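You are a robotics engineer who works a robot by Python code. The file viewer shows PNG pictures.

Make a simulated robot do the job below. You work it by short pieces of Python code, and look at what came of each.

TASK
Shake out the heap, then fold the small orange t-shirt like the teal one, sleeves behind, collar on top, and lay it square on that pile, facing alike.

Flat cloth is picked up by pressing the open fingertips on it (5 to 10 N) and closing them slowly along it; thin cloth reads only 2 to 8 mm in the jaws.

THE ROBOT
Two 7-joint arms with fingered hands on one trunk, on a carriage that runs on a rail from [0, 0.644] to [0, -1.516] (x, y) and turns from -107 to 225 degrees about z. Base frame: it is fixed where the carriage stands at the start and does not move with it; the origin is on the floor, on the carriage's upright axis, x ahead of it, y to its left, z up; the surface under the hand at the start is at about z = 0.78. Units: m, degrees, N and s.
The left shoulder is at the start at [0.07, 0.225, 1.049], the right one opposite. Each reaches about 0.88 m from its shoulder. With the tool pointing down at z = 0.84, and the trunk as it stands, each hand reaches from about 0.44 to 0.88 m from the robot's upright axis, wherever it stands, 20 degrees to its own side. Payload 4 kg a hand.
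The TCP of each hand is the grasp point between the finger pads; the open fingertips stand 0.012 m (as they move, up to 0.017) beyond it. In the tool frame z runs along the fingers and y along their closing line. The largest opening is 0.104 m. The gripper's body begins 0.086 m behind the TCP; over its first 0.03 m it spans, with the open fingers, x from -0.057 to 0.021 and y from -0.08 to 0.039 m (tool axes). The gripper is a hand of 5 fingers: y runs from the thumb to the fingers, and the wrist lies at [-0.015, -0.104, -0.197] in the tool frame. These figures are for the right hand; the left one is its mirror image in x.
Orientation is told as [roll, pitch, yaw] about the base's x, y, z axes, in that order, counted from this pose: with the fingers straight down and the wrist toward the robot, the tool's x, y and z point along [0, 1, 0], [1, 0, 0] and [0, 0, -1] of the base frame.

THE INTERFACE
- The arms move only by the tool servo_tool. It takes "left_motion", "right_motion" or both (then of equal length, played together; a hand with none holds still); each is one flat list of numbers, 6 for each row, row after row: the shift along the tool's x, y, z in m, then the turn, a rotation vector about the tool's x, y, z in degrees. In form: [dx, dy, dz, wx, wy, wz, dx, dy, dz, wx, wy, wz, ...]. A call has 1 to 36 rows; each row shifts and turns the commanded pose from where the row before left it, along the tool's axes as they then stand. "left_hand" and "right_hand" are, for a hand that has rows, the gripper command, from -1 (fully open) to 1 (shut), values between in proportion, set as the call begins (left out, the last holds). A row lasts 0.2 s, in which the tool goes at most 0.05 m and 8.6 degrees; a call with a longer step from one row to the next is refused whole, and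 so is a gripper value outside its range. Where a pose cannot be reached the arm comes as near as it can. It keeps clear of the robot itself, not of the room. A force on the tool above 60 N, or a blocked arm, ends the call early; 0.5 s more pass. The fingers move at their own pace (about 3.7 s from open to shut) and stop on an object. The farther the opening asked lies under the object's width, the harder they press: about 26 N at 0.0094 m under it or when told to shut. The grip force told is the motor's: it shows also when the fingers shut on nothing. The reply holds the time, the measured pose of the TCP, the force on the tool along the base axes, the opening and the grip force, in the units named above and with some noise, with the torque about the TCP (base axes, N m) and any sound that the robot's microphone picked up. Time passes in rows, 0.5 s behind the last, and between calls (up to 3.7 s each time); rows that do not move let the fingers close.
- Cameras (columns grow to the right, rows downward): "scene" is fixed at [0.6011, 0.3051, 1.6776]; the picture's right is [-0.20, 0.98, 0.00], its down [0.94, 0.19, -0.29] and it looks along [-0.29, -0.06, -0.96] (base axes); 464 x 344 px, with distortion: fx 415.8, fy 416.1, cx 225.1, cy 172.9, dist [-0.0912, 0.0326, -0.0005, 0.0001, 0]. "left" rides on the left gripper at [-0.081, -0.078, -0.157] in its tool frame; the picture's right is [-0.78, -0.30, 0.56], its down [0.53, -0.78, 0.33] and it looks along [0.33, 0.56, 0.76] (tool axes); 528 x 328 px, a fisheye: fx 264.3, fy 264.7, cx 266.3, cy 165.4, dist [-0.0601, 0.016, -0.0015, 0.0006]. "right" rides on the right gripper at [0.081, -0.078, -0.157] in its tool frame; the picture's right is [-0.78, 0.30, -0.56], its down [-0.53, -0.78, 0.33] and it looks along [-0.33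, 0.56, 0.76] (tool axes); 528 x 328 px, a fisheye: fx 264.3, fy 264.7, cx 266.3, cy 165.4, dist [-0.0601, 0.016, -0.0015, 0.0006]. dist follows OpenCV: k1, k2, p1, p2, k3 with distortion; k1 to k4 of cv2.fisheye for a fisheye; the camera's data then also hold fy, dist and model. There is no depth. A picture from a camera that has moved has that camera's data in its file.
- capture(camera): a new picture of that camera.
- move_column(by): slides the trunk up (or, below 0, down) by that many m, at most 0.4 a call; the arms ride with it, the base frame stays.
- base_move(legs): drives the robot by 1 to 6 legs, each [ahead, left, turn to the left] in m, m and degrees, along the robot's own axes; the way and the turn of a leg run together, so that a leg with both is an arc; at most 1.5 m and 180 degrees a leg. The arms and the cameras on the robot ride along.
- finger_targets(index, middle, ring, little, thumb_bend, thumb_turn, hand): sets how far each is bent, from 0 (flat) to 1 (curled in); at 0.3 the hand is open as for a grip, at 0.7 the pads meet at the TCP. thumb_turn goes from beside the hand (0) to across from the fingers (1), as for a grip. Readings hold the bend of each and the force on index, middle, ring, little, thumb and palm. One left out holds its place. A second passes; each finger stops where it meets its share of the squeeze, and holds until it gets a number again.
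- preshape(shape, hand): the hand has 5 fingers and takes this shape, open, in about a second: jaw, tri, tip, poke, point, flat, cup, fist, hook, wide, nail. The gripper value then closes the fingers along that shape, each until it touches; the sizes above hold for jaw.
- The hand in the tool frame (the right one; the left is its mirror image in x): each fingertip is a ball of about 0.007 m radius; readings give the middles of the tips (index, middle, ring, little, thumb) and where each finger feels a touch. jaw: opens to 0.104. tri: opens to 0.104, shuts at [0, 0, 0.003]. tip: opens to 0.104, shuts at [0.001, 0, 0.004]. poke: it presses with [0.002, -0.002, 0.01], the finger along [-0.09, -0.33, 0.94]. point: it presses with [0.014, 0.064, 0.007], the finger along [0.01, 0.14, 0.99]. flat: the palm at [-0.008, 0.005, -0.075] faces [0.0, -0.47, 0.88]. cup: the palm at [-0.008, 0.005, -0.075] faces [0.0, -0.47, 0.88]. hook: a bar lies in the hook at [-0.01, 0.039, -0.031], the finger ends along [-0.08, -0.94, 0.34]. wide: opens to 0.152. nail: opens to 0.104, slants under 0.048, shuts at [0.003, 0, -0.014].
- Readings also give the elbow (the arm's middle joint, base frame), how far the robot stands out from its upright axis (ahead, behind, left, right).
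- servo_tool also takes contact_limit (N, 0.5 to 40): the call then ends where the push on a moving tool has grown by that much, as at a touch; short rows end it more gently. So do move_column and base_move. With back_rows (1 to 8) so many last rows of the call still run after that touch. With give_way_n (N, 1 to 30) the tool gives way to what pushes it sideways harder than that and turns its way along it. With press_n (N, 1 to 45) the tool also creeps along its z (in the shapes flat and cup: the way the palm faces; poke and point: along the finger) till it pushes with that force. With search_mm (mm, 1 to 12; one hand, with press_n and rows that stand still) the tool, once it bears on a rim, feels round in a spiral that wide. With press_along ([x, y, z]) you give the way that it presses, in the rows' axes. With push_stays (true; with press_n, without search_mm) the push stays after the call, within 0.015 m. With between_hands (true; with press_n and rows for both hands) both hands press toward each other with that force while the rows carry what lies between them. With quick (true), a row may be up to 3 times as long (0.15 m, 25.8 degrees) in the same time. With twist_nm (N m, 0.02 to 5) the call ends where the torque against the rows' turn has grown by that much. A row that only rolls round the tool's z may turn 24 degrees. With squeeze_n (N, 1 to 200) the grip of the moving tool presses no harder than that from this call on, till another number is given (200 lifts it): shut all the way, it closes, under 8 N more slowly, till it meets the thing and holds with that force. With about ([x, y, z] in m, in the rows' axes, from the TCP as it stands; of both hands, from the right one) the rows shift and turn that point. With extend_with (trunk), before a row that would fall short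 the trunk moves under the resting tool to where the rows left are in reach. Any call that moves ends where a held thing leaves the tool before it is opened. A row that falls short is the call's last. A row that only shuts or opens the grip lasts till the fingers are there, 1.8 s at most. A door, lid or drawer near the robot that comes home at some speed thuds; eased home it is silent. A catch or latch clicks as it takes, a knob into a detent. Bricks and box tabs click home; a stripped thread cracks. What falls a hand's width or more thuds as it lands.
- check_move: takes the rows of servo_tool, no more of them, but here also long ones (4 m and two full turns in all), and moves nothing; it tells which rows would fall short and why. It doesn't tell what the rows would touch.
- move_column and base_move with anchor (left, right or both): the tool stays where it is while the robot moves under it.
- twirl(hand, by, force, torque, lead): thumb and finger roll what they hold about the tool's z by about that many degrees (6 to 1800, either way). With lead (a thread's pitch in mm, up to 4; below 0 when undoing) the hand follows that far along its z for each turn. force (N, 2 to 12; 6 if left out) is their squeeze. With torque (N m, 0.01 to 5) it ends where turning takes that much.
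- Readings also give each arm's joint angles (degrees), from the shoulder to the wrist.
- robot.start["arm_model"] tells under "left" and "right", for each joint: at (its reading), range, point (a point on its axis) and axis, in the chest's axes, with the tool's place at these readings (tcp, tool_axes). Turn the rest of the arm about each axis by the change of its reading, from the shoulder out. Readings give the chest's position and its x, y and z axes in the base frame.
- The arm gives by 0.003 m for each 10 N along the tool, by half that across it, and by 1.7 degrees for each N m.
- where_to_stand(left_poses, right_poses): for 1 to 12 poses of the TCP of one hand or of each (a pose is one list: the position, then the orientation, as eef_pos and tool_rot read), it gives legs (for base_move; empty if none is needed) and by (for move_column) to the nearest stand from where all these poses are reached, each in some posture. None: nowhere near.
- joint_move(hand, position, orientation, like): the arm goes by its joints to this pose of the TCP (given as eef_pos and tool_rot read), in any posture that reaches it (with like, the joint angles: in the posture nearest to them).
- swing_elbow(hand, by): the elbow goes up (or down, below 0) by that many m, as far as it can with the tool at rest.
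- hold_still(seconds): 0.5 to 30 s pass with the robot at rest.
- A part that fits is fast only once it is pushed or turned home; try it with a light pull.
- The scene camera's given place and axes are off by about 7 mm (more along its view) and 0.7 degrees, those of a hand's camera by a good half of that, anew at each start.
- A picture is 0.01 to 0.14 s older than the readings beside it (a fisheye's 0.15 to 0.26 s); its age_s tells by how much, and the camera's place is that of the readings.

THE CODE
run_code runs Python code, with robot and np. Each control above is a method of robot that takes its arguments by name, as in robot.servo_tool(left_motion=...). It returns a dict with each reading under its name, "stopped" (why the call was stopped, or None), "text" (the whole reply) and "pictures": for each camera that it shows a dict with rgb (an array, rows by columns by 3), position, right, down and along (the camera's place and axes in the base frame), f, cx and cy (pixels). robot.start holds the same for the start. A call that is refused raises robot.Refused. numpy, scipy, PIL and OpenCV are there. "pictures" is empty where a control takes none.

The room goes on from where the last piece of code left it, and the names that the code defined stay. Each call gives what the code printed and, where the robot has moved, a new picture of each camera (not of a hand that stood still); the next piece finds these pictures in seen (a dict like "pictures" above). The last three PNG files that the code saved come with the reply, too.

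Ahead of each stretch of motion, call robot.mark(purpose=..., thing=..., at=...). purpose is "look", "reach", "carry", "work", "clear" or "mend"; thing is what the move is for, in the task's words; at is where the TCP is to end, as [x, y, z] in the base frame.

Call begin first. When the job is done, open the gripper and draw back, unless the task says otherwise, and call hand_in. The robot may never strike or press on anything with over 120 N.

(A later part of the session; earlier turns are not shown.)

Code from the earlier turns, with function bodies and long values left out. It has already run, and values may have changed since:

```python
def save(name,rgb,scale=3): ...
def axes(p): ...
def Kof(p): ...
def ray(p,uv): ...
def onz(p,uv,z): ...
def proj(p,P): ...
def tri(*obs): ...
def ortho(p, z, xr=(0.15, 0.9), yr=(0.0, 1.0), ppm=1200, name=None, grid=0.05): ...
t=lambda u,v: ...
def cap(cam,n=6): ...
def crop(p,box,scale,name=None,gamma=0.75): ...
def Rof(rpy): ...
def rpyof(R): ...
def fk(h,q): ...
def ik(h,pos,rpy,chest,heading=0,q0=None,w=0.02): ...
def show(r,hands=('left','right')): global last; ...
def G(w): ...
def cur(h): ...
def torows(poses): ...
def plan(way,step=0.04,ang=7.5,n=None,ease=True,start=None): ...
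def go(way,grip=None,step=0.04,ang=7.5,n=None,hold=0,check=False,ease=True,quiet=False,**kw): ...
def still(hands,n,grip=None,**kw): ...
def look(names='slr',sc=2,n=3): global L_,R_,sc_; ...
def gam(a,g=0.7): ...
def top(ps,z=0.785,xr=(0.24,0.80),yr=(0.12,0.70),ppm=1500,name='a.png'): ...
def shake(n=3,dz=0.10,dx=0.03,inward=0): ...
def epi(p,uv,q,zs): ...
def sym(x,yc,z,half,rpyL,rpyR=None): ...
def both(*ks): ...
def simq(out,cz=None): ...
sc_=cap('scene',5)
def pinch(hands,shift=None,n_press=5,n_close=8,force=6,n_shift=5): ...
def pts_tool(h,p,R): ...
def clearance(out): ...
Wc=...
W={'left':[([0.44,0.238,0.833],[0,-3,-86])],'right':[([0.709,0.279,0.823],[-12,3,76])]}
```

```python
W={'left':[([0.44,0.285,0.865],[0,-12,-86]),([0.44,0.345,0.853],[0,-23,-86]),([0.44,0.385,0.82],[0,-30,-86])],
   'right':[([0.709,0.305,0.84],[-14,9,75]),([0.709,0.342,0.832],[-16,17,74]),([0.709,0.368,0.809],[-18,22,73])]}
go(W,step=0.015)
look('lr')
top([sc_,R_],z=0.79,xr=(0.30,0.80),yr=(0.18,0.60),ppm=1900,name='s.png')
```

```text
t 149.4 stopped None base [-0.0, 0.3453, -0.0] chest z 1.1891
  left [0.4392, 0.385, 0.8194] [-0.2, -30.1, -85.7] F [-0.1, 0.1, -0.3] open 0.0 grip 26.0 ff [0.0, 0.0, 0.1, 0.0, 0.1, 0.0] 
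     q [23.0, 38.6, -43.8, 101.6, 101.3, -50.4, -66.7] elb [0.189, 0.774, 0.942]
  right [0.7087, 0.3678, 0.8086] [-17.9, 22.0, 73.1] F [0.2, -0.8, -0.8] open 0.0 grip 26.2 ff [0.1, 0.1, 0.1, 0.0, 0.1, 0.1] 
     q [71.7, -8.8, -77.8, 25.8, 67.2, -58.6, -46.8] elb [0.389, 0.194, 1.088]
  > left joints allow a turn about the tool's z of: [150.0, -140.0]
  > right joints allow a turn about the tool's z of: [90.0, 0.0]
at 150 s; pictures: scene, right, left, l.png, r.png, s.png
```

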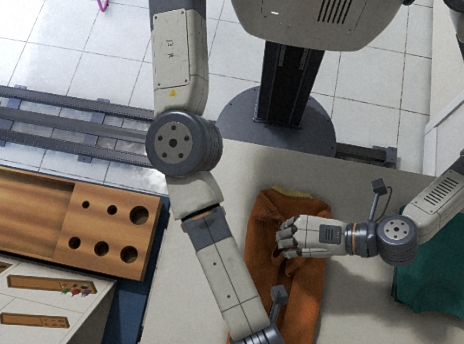

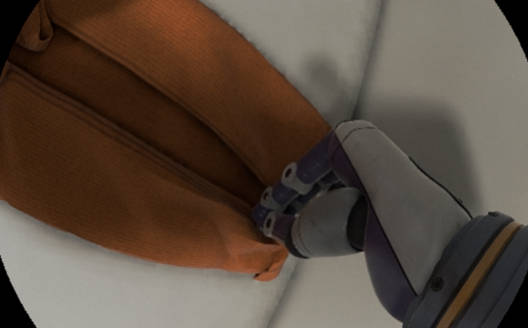

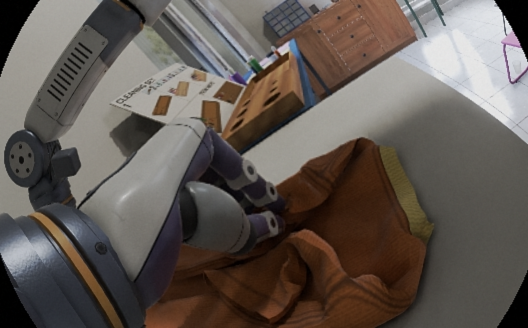

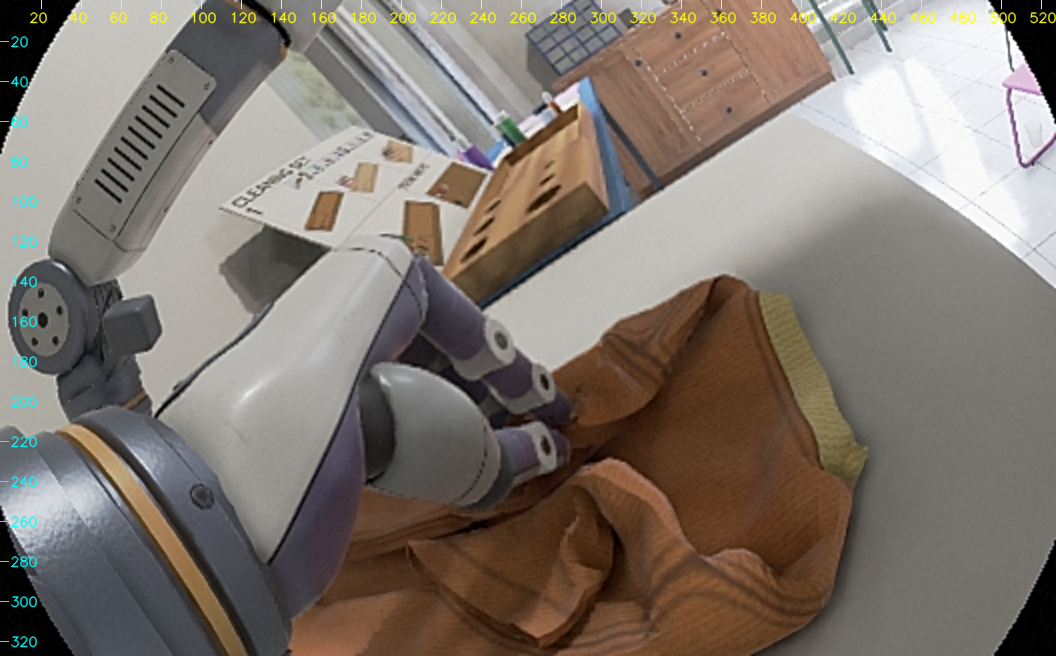

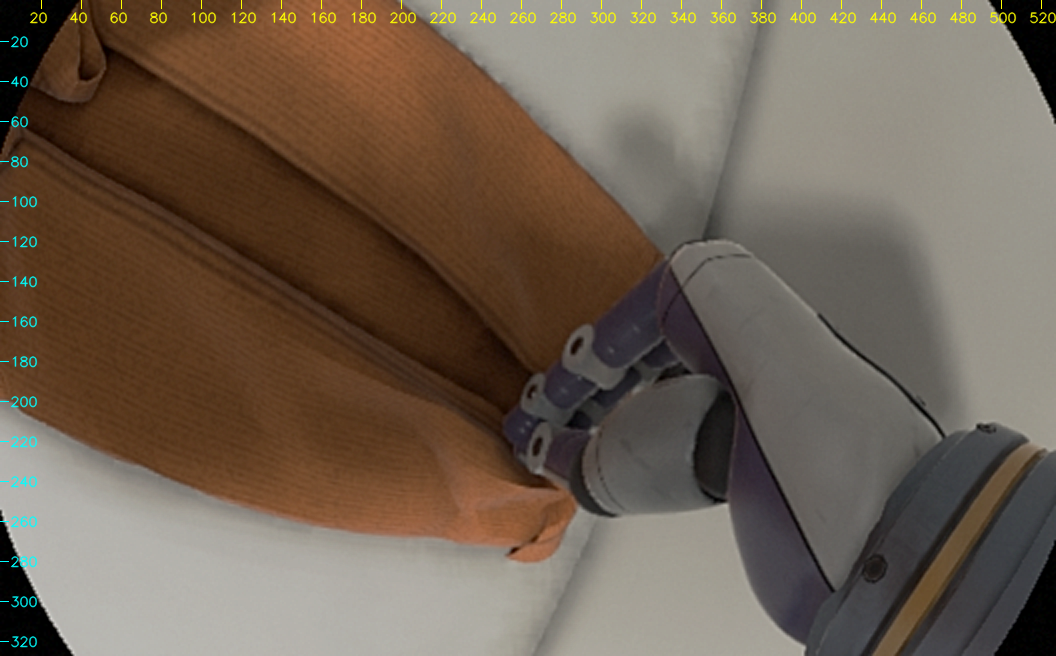

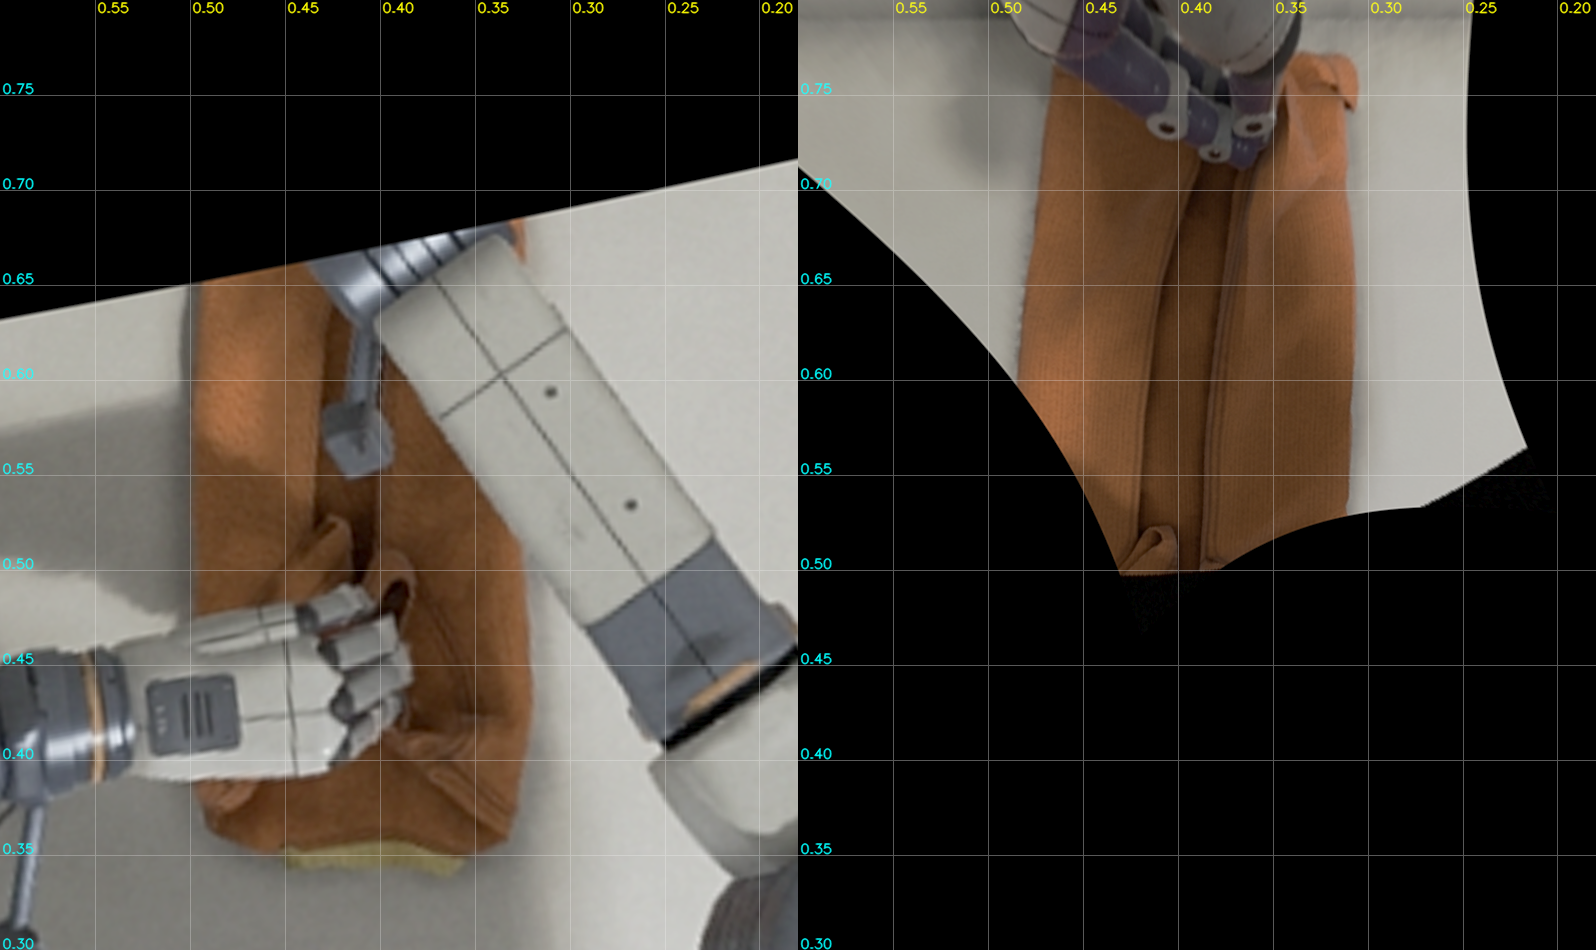

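```python
robot.mark(purpose='clear',thing='orange t-shirt: let go of the right flap',at=[0.70,0.37,0.86])
still(('left','right'),4,grip={'left':G(0.032),'right':G(0.032)})
W={'left':[([0.44,0.395,0.842],[0,-27,-86])],'right':[([0.706,0.374,0.83],[-18,18,73])]}
go(W,step=0.012)
robot.mark(purpose='reach',thing='orange t-shirt: shoulders',at=[0.365,0.464,0.87])
show(robot.move_column(by=0.09))
W={'left':[([0.39,0.47,0.92],[0,-15,-55]),([0.365,0.475,0.885],[0,-5,-30])],'right':[([0.56,0.31,0.92],[-9,7,52]),([0.365,0.32,0.885],[0,-5,30])]}
out=go(W,check=True,step=0.035);clearance(out)
```

```text
t 151.3 stopped None base [-0.0, 0.3453, -0.0] chest z 1.1891
  left [0.439, 0.3848, 0.8195] [-0.2, -30.1, -85.7] F [0.0, -0.2, -0.2] open 0.0328 grip 0.0 ff [0.0, 0.0, 0.1, 0.0, 0.0, 0.0] 
     q [23.1, 38.6, -43.9, 101.6, 101.1, -50.4, -66.5] elb [0.189, 0.774, 0.942]
  right [0.7087, 0.3679, 0.8087] [-17.9, 22.0, 73.1] F [0.0, -0.5, -0.8] open 0.0315 grip 0.0 ff [0.1, 0.0, 0.1, 0.0, 0.0, 0.0] 
     q [71.7, -8.7, -77.8, 25.9, 67.2, -58.6, -46.8] elb [0.389, 0.194, 1.088]
  > left joints allow a turn about the tool's z of: [150.0, -140.0]
  > right joints allow a turn about the tool's z of: [90.0, 0.0]
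t 152.3 stopped None base [-0.0, 0.3453, -0.0] chest z 1.1897
  left [0.4402, 0.3954, 0.8419] [0.0, -27.0, -85.8] F [0.4, -0.4, 0.1] open 0.0326 grip 0.0 ff [0.1, 0.0, 0.0, 0.0, 0.0, 0.0] 
     q [25.9, 41.2, -44.3, 105.3, 98.4, -51.6, -59.9] elb [0.197, 0.786, 0.958]
  right [0.7051, 0.3745, 0.8297] [-17.8, 18.3, 73.3] F [0.1, -0.9, -1.0] open 0.0315 grip 0.1 ff [0.0, 0.1, 0.1, 0.0, 0.0, 0.1] 
     q [73.1, -3.1, -81.2, 36.9, 70.7, -57.9, -41.0] elb [0.396, 0.161, 1.094]
  > left joints allow a turn about the tool's z of: [160.0, -140.0]
  > right joints allow a turn about the tool's z of: [100.0, -10.0]
t 154.1 stopped None base [-0.0, 0.3453, -0.0] chest z 1.2794
  left [0.4408, 0.3953, 0.9308] [-0.1, -27.0, -85.8] F [0.2, -0.1, -0.3] open 0.0326 grip 0.0 ff [0.0, 0.1, 0.0, 0.1, 0.0, 0.0] 
     q [26.4, 41.4, -45.0, 105.2, 98.8, -51.2, -60.1] elb [0.199, 0.787, 1.049]
  right [0.7056, 0.3745, 0.9189] [-17.7, 18.3, 73.3] F [0.5, -0.7, -0.9] open 0.0315 grip 0.2 ff [0.0, 0.1, 0.0, 0.0, 0.1, 0.1] 
     q [73.2, -3.1, -81.5, 36.7, 71.0, -57.8, -41.1] elb [0.396, 0.162, 1.184]
11 rows every row is in reach
left fingertips at the last pose, as now bent (base frame): [[0.382, 0.458, 0.884], [0.391, 0.473, 0.884], [0.4, 0.487, 0.888], [0.407, 0.5, 0.9], [0.344, 0.487, 0.881]]
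right fingertips at the last pose, as now bent (base frame): [[0.382, 0.338, 0.883], [0.392, 0.324, 0.883], [0.4, 0.309, 0.887], [0.407, 0.297, 0.899], [0.344, 0.31, 0.88]]
0 min 0.137 (np.int64(1), np.int64(5)) Rwrist [0.651 0.351 1.134] Relb [0.393 0.164 1.178] Lelb [0.186 0.768 1.026]
1 min 0.136 (np.int64(1), np.int64(5)) Rwrist [0.637 0.338 1.134] Relb [0.393 0.131 1.17 ] Lelb [0.173 0.782 1.032]
2 min 0.141 (np.int64(1), np.int64(5)) Rwrist [0.609 0.313 1.134] Relb [0.387 0.083 1.158] Lelb [0.153 0.811 1.051]
3 min 0.154 (np.int64(1), np.int64(5)) Rwrist [0.574 0.288 1.133] Relb [0.373 0.037 1.147] Lelb [0.146 0.845 1.09 ]
4 min 0.167 (np.int64(1), np.int64(5)) Rwrist [0.537 0.268 1.131] Relb [0.357 0.002 1.138] Lelb [0.139 0.861 1.113]
5 min 0.172 (np.int64(1), np.int64(5)) Rwrist [0.498 0.257 1.128] Relb [ 0.341 -0.023  1.13 ] Lelb [0.132 0.864 1.116]
6 min 0.173 (np.int64(1), np.int64(5)) Rwrist [0.457 0.252 1.123] Relb [ 0.324 -0.041  1.12 ] Lelb [0.13  0.862 1.112]
7 min 0.178 (np.int64(1), np.int64(5)) Rwrist [0.415 0.247 1.115] Relb [ 0.305 -0.054  1.106] Lelb [0.13  0.859 1.106]
8 min 0.169 (np.int64(5), np.int64(5)) Rwrist [0.371 0.244 1.104] Relb [ 0.282 -0.063  1.086] Lelb [0.13  0.854 1.098]
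9 min 0.137 (np.int64(5), np.int64(5)) Rwrist [0.327 0.244 1.091] Relb [ 0.249 -0.066  1.058] Lelb [0.131 0.848 1.09 ]
10 min 0.115 (np.int64(5), np.int64(5)) Rwrist [0.288 0.245 1.079] Relb [ 0.203 -0.059  1.023] Lelb [0.132 0.842 1.082]
11 min 0.106 (np.int64(5), np.int64(5)) Rwrist [0.268 0.247 1.072] Relb [ 0.164 -0.048  0.999] Lelb [0.132 0.839 1.078]
at 154 s; pictures: scene, right, left
```

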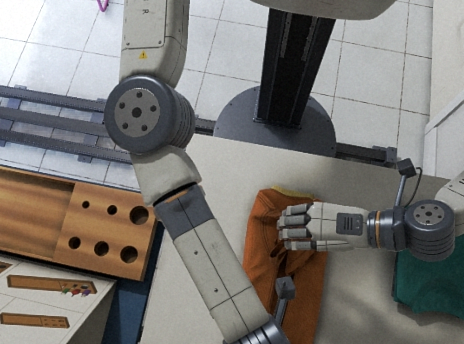

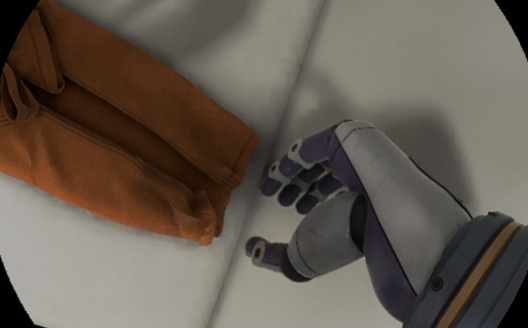

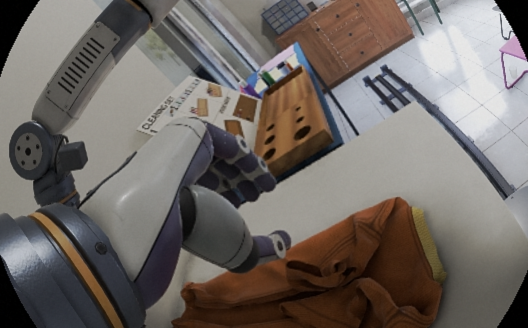

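```python
look('',n=5)
Rhem=R_
crop(R_,(100,90,290,270),6,'r.png');top([R_],z=0.79,xr=(0.42,0.82),yr=(0.24,0.56),ppm=2600,name='s.png');crop(L_,(170,180,470,328),4,'l.png')
```

```text
at 154 s; pictures: r.png, s.png, l.png
```

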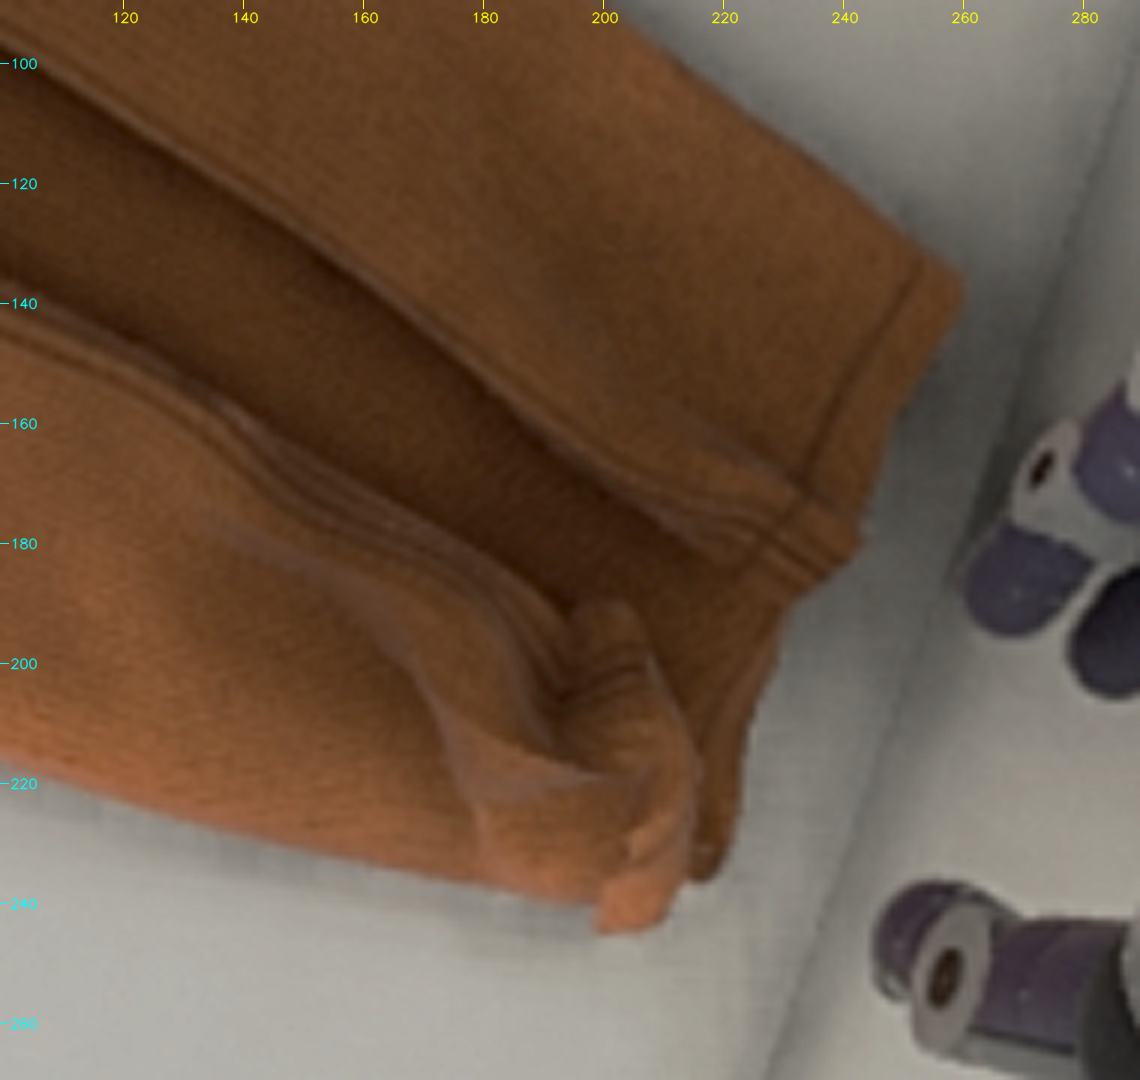

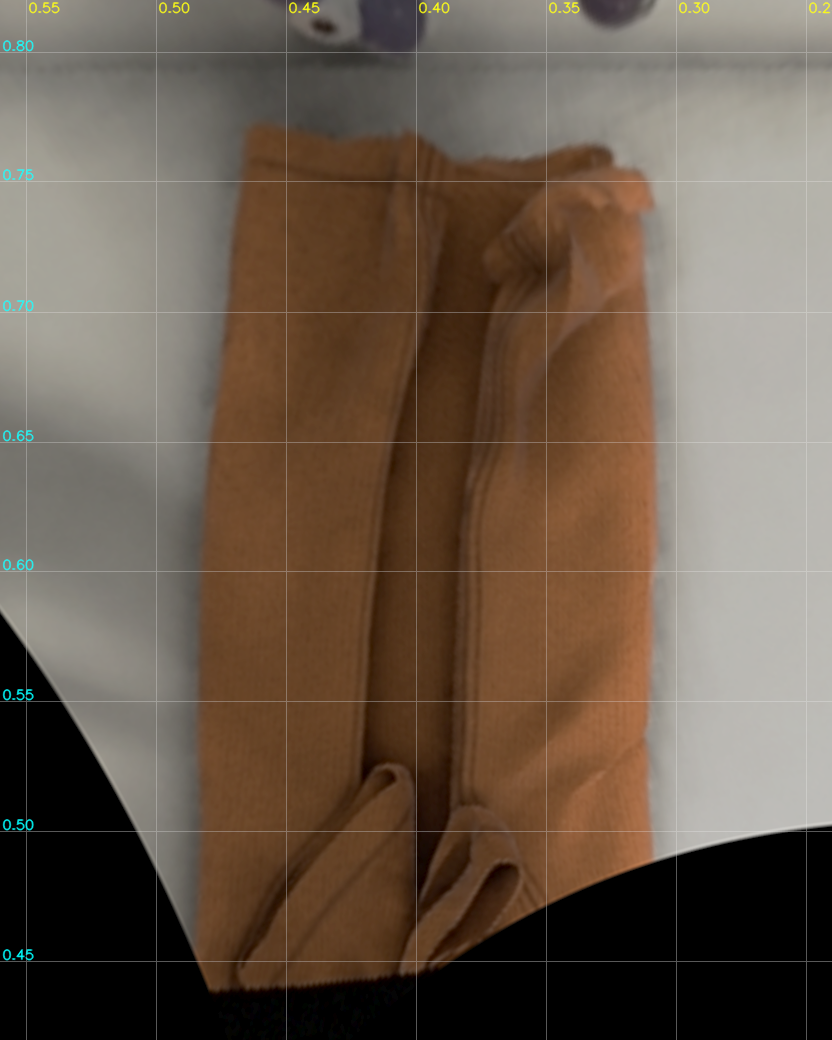

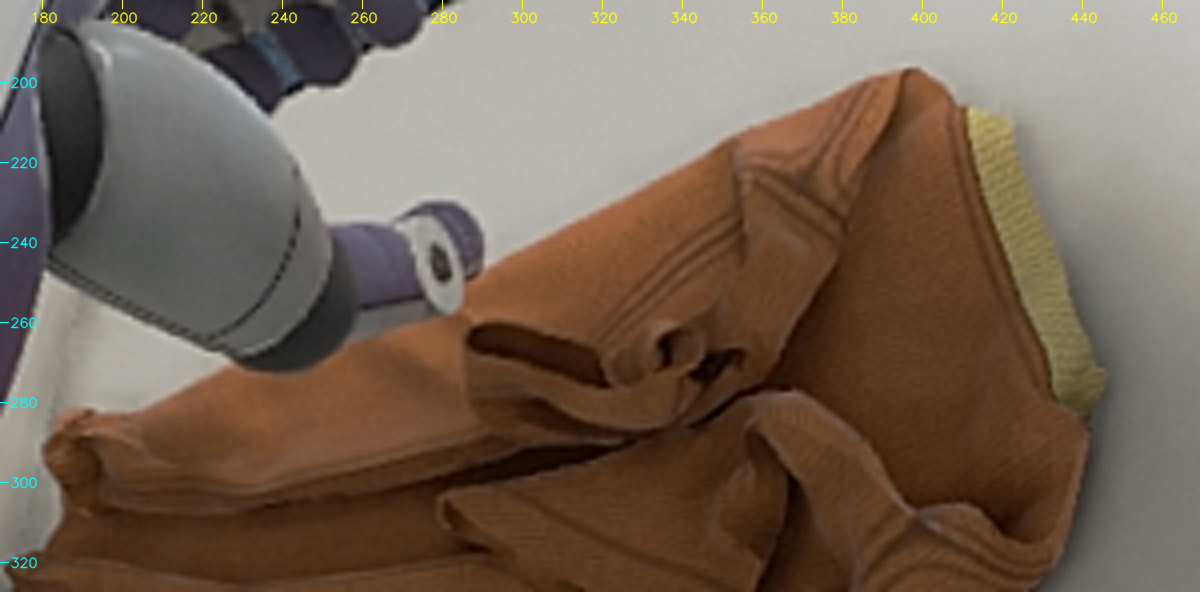

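```python
go(W,step=0.035,grip={'left':G(0.034),'right':G(0.034)})
look('lr',n=4)
top([sc_,L_,R_],z=0.79,xr=(0.30,0.60),yr=(0.27,0.53),ppm=2400,name='s.png')
```

```text
t 156.8 stopped None base [-0.0, 0.3453, -0.0] chest z 1.2797
  left [0.365, 0.4754, 0.8857] [-0.2, -5.1, -30.2] F [0.4, -0.3, -0.3] open 0.0342 grip 0.1 ff [0.0, 0.0, 0.0, 0.0, 0.1, 0.0] 
     q [-4.6, 42.2, -34.0, 135.6, 15.6, -63.4, 23.7] elb [0.064, 0.792, 1.02]
  right [0.3649, 0.3216, 0.8852] [0.1, -5.1, 29.6] F [0.1, -0.5, 0.1] open 0.0328 grip 0.1 ff [0.0, 0.0, 0.1, 0.0, 0.0, 0.1] 
     q [36.6, 38.0, -83.0, 130.8, 4.6, -73.6, 61.8] elb [0.241, -0.071, 1.056]
  > left joints allow a turn about the tool's z of: [280.0, -90.0]
  > right joints allow a turn about the tool's z of: [80.0, -280.0]
at 157 s; pictures: scene, right, left, l.png, r.png, s.png
```

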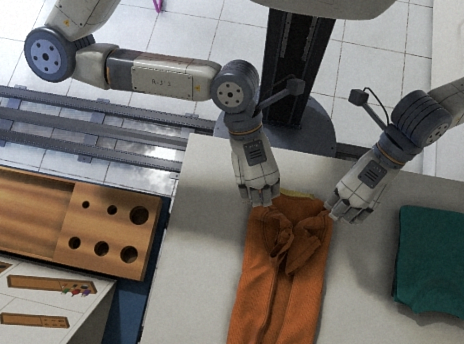

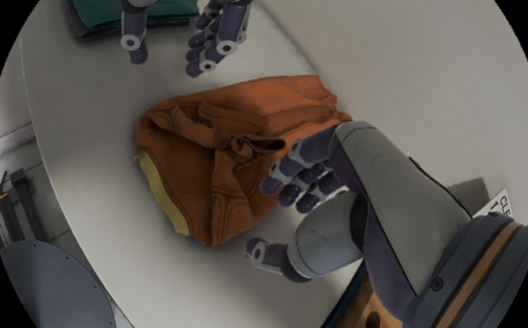

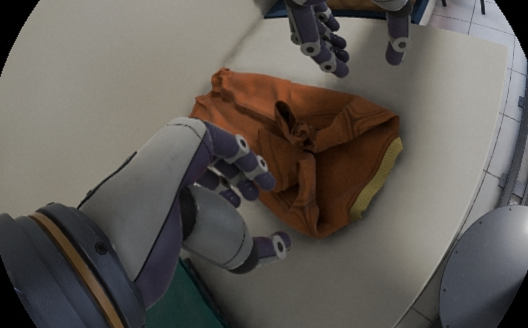

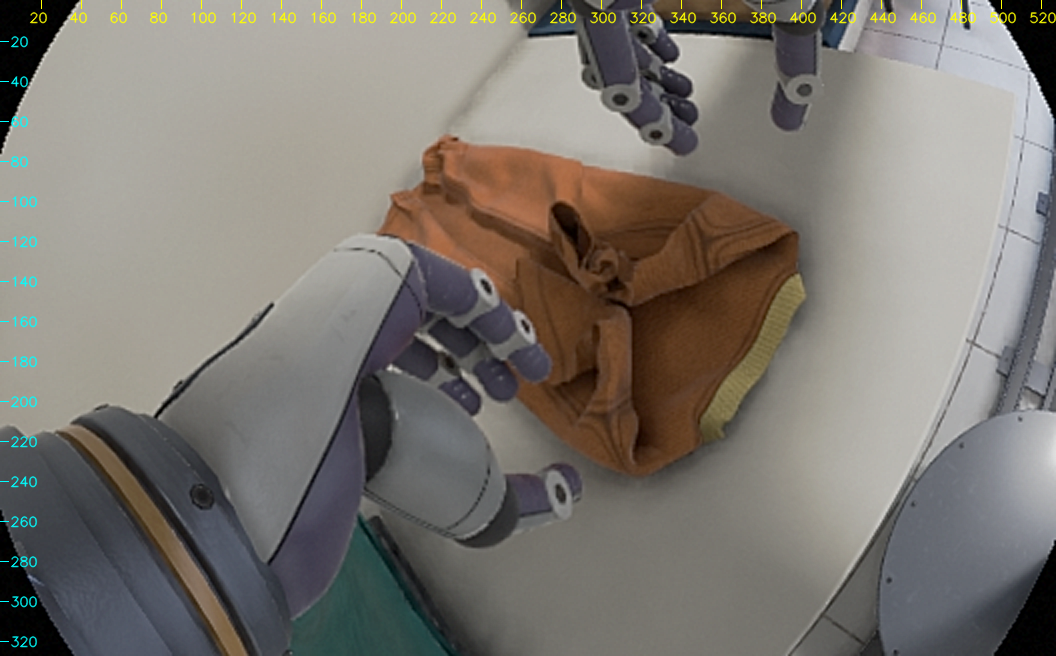

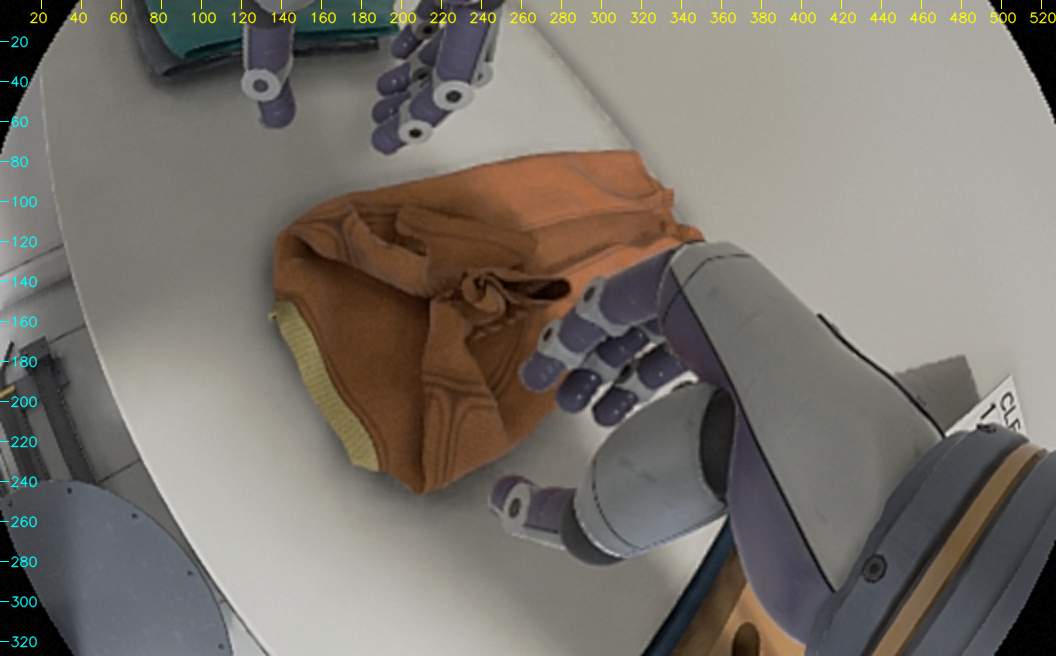

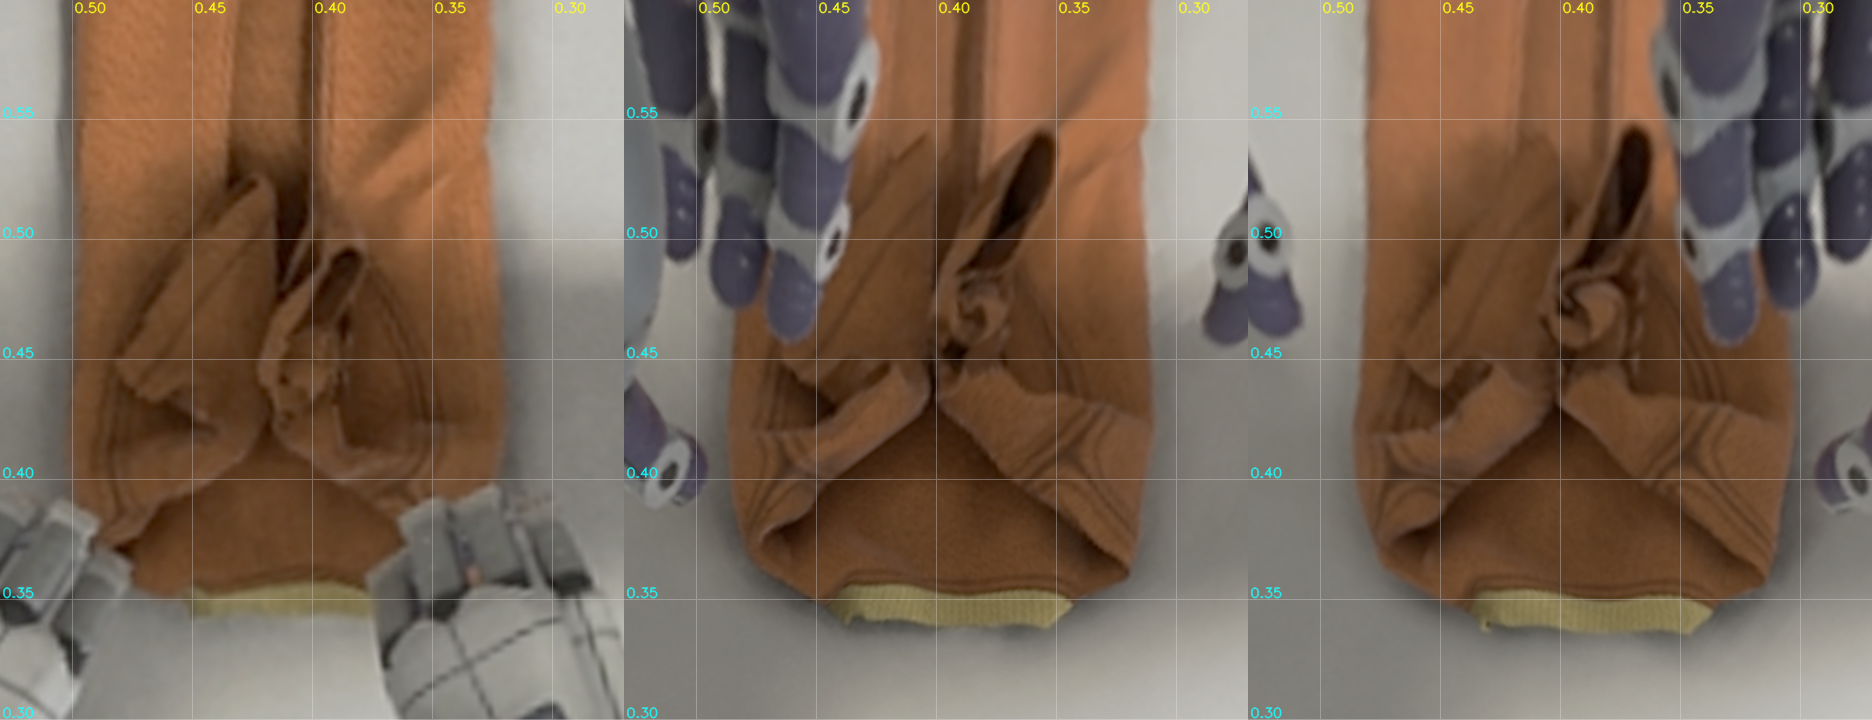

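```python
def un(p,x,y,z=0.79): return proj(p,[x,y,z])[0]
def trio(*a): return tri(*[(p,un(p,x,y)) for p,x,y in a])
print('cuff far end',trio((L_,0.545,0.355),(R_,0.547,0.368),(sc_,0.495,0.385-0.0)))
print('cuff far end LR',trio((L_,0.545,0.355),(R_,0.547,0.368)))
print('curl',trio((L_,0.47,0.385),(R_,0.471,0.392)))
print('left arch',trio((L_,0.448,0.418),(R_,0.45,0.43)))
print('left cuff corner',trio((L_,0.44,0.455),(R_,0.44,0.452)))
print('L corner',trio((L_,0.372,0.472),(R_,0.371,0.472)),'R corner',trio((L_,0.361,0.32),(R_,0.358,0.315)))
crop(L_,(240,85,410,245),6,'l.png',0.6);crop(R_,(130,85,300,250),6,'r.png',0.6)
```

```text
cuff far end (array([0.499, 0.372, 0.829]), [0.0022, 0.0074, 0.0094])
cuff far end LR (array([0.512, 0.366, 0.817]), [0.0005, 0.0005])
curl (array([0.456, 0.389, 0.805]), [0.0003, 0.0003])
left arch (array([0.428, 0.421, 0.815]), [0.0007, 0.0007])
left cuff corner (array([0.446, 0.455, 0.783]), [0.0, 0.0])
L corner (array([0.371, 0.472, 0.79 ]), [0.0004, 0.0004]) R corner (array([0.365, 0.313, 0.777]), [0.0014, 0.0014])
at 157 s; pictures: l.png, r.png
```

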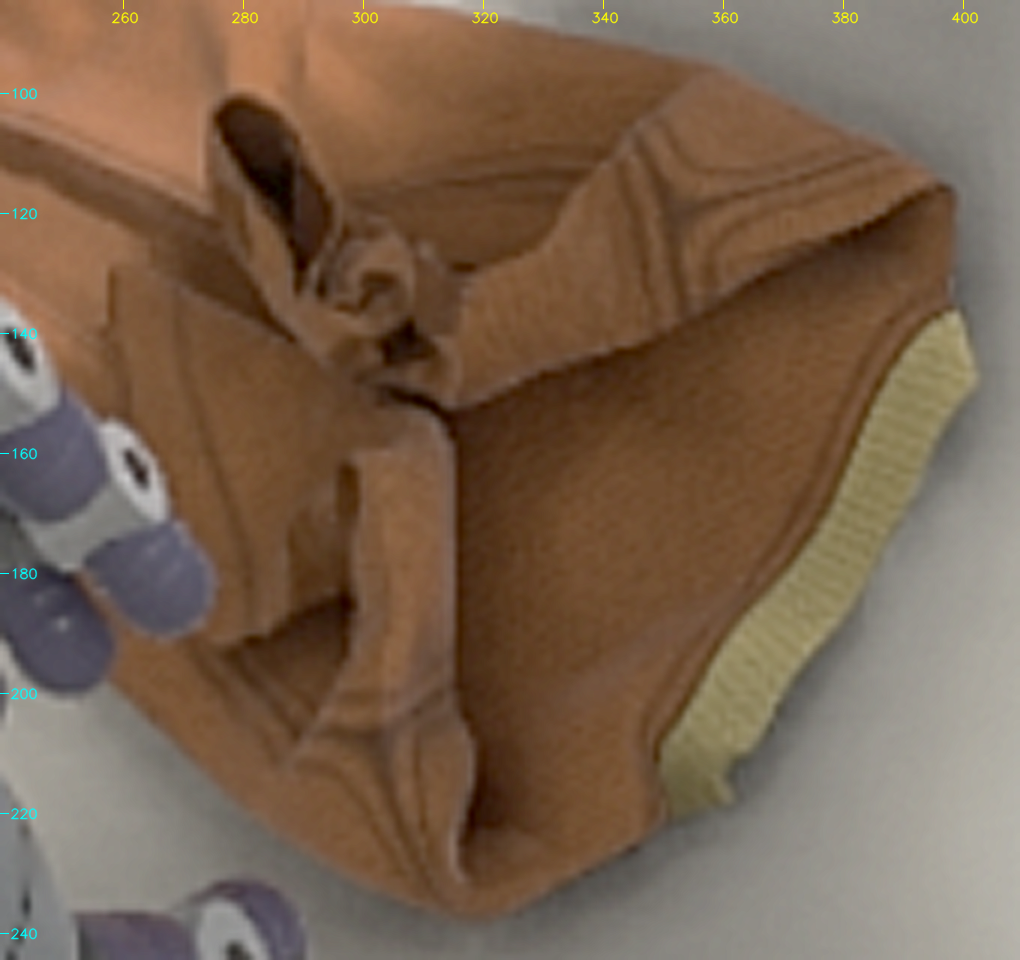

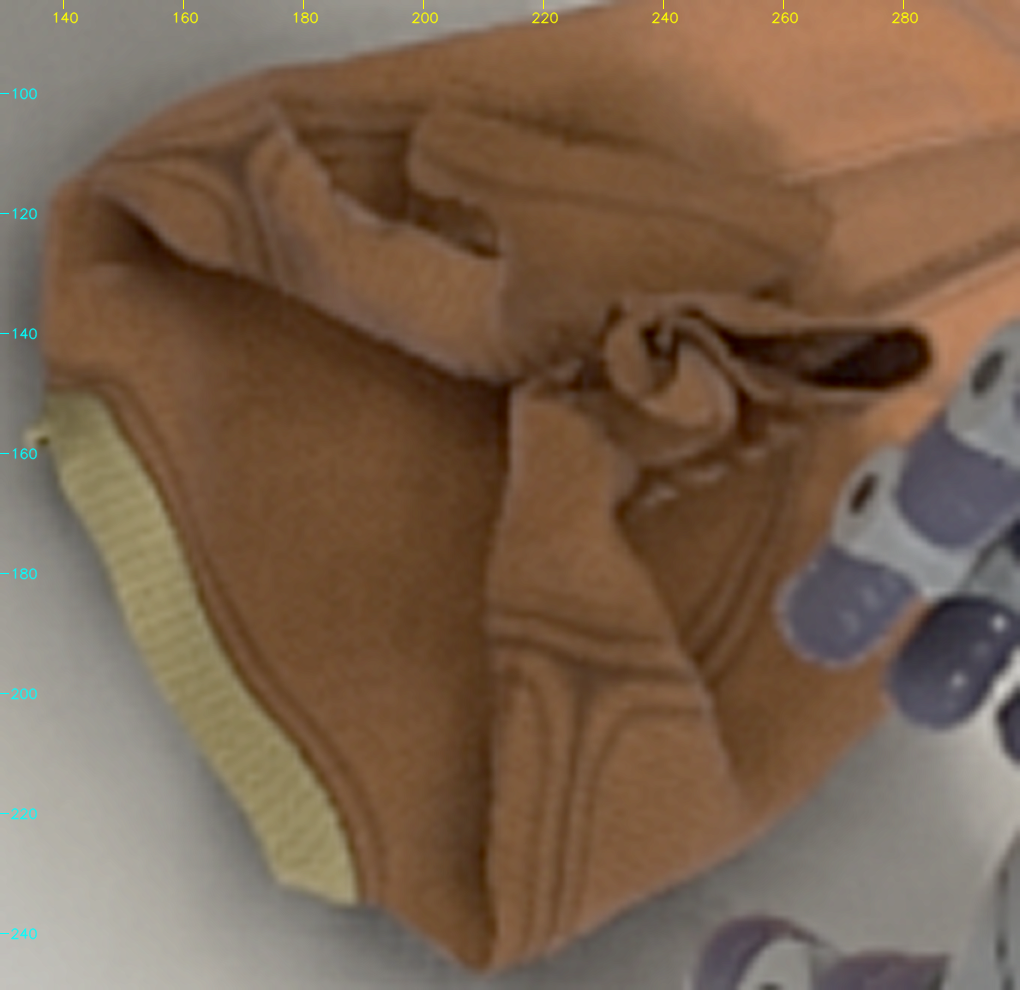

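```python
W={'left':[([0.358,0.495,0.885],[0,-5,-30]),([0.356,0.50,0.885],[0,-5,-30]),([0.356,0.50,0.885],[0,-5,-30])],
   'right':[([0.44,0.362,0.88],[0,-1,60]),([0.471,0.379,0.855],[0,0,70]),([0.472,0.38,0.816],[0,0,70])]}
out=go(W,check=True,step=0.025)
robot.mark(purpose='mend',thing='orange t-shirt: flatten the right sleeve',at=[0.495,0.42,0.812])
go(W,step=0.025,grip={'right':G(0.04)})
look('lr')
```

```text
8 rows every row is in reach
left fingertips at the last pose, as now bent (base frame): [[0.374, 0.482, 0.883], [0.382, 0.497, 0.883], [0.392, 0.511, 0.886], [0.399, 0.525, 0.899], [0.335, 0.512, 0.88]]
right fingertips at the last pose, as now bent (base frame): [[0.475, 0.405, 0.812], [0.491, 0.399, 0.812], [0.507, 0.394, 0.816], [0.521, 0.39, 0.828], [0.464, 0.357, 0.813]]
t 158.8 stopped None base [0.0001, 0.3453, -0.0] chest z 1.2793
  left [0.3564, 0.5, 0.8851] [0.2, -4.8, -29.9] F [0.4, -0.2, -0.2] open 0.0342 grip 0.1 ff [0.0, 0.0, 0.0, 0.0, 0.0, 0.0] 
     q [-8.4, 47.2, -30.8, 137.0, 17.1, -60.1, 24.6] elb [0.051, 0.814, 1.041]
  right [0.473, 0.3805, 0.8159] [-0.2, -0.1, 70.2] F [0.3, -0.3, 0.0] open 0.0384 grip 0.1 ff [0.0, 0.1, 0.1, 0.0, 0.0, 0.1] 
     q [58.1, 25.8, -94.3, 91.6, 58.1, -36.7, 2.3] elb [0.338, -0.007, 1.112]
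  > left joints allow a turn about the tool's z of: [280.0, -100.0]
  > right joints allow a turn about the tool's z of: [130.0, -160.0]
at 159 s; pictures: scene, right, left, l.png, r.png
```

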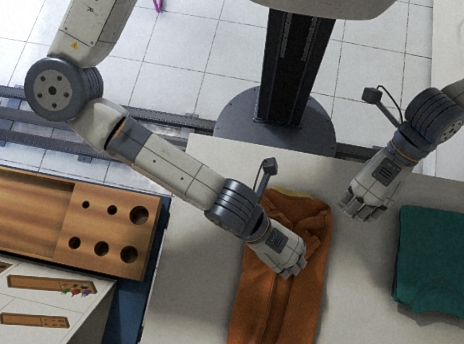

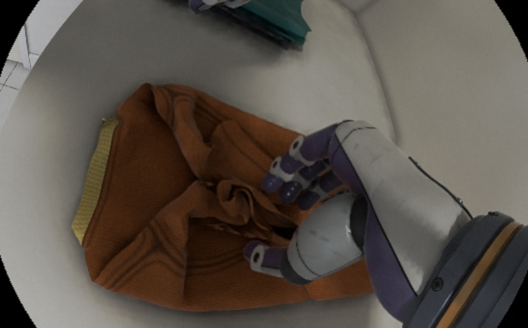

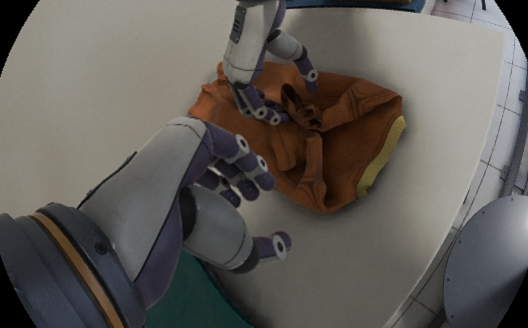

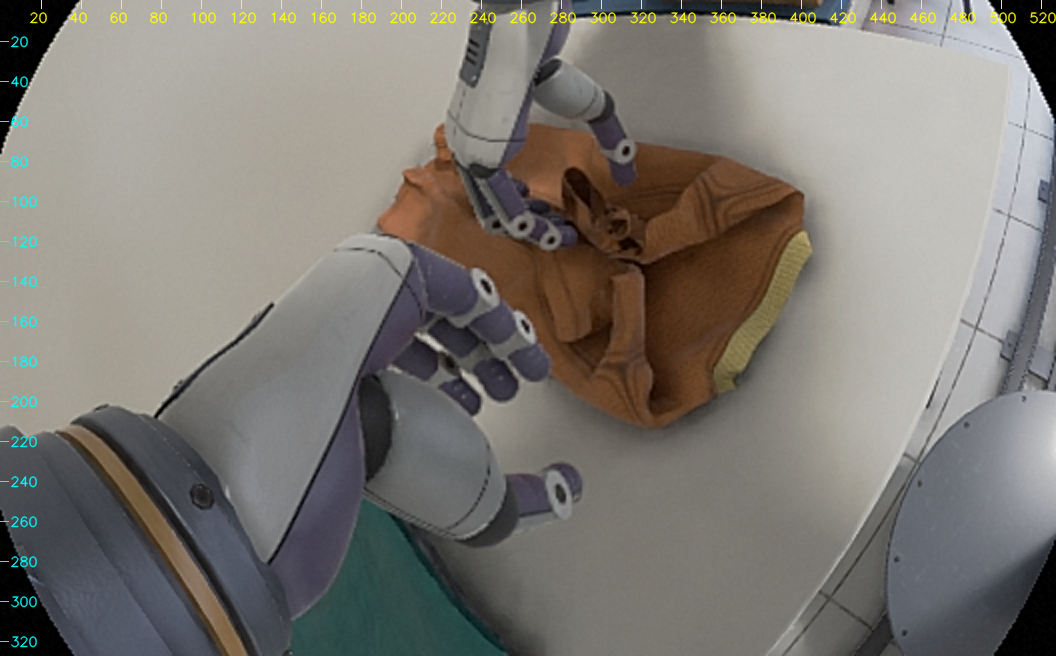

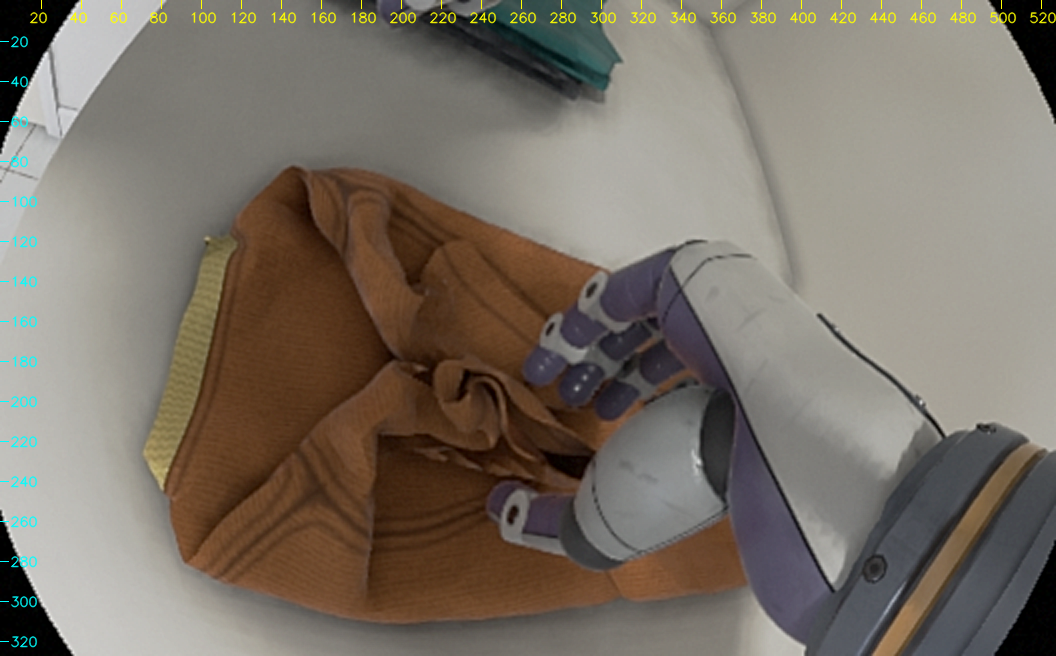

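```python
still(('right',),7,grip={'right':1})
go({'right':[([0.482,0.40,0.82],[0,6,70]),([0.49,0.42,0.813],[0,15,70])]},step=0.01)
look('lr')
```

```text
t 162.2 stopped None base [-0.0, 0.3453, -0.0] chest z 1.2793
  right [0.4727, 0.3804, 0.8163] [-0.2, -0.2, 70.2] F [0.1, -0.1, 0.2] open 0.0 grip 26.5 ff [0.0, 0.0, 0.0, 0.0, 0.1, 0.0] 
     q [58.1, 25.8, -94.2, 91.7, 58.0, -36.8, 2.4] elb [0.338, -0.007, 1.112]
  > right joints allow a turn about the tool's z of: [130.0, -160.0]
t 164.1 stopped None base [-0.0, 0.3453, -0.0] chest z 1.2792
  right [0.4894, 0.4194, 0.813] [0.1, 15.3, 69.9] F [-0.2, -0.4, -0.6] open 0.0 grip 25.9 ff [0.0, 0.0, 0.1, 0.0, 0.0, 0.0] 
     q [63.8, 9.9, -96.8, 76.5, 65.9, -52.1, 2.2] elb [0.374, 0.084, 1.128]
  > right joints allow a turn about the tool's z of: [70.0, -70.0]
at 164 s; pictures: scene, right, l.png, r.png
```

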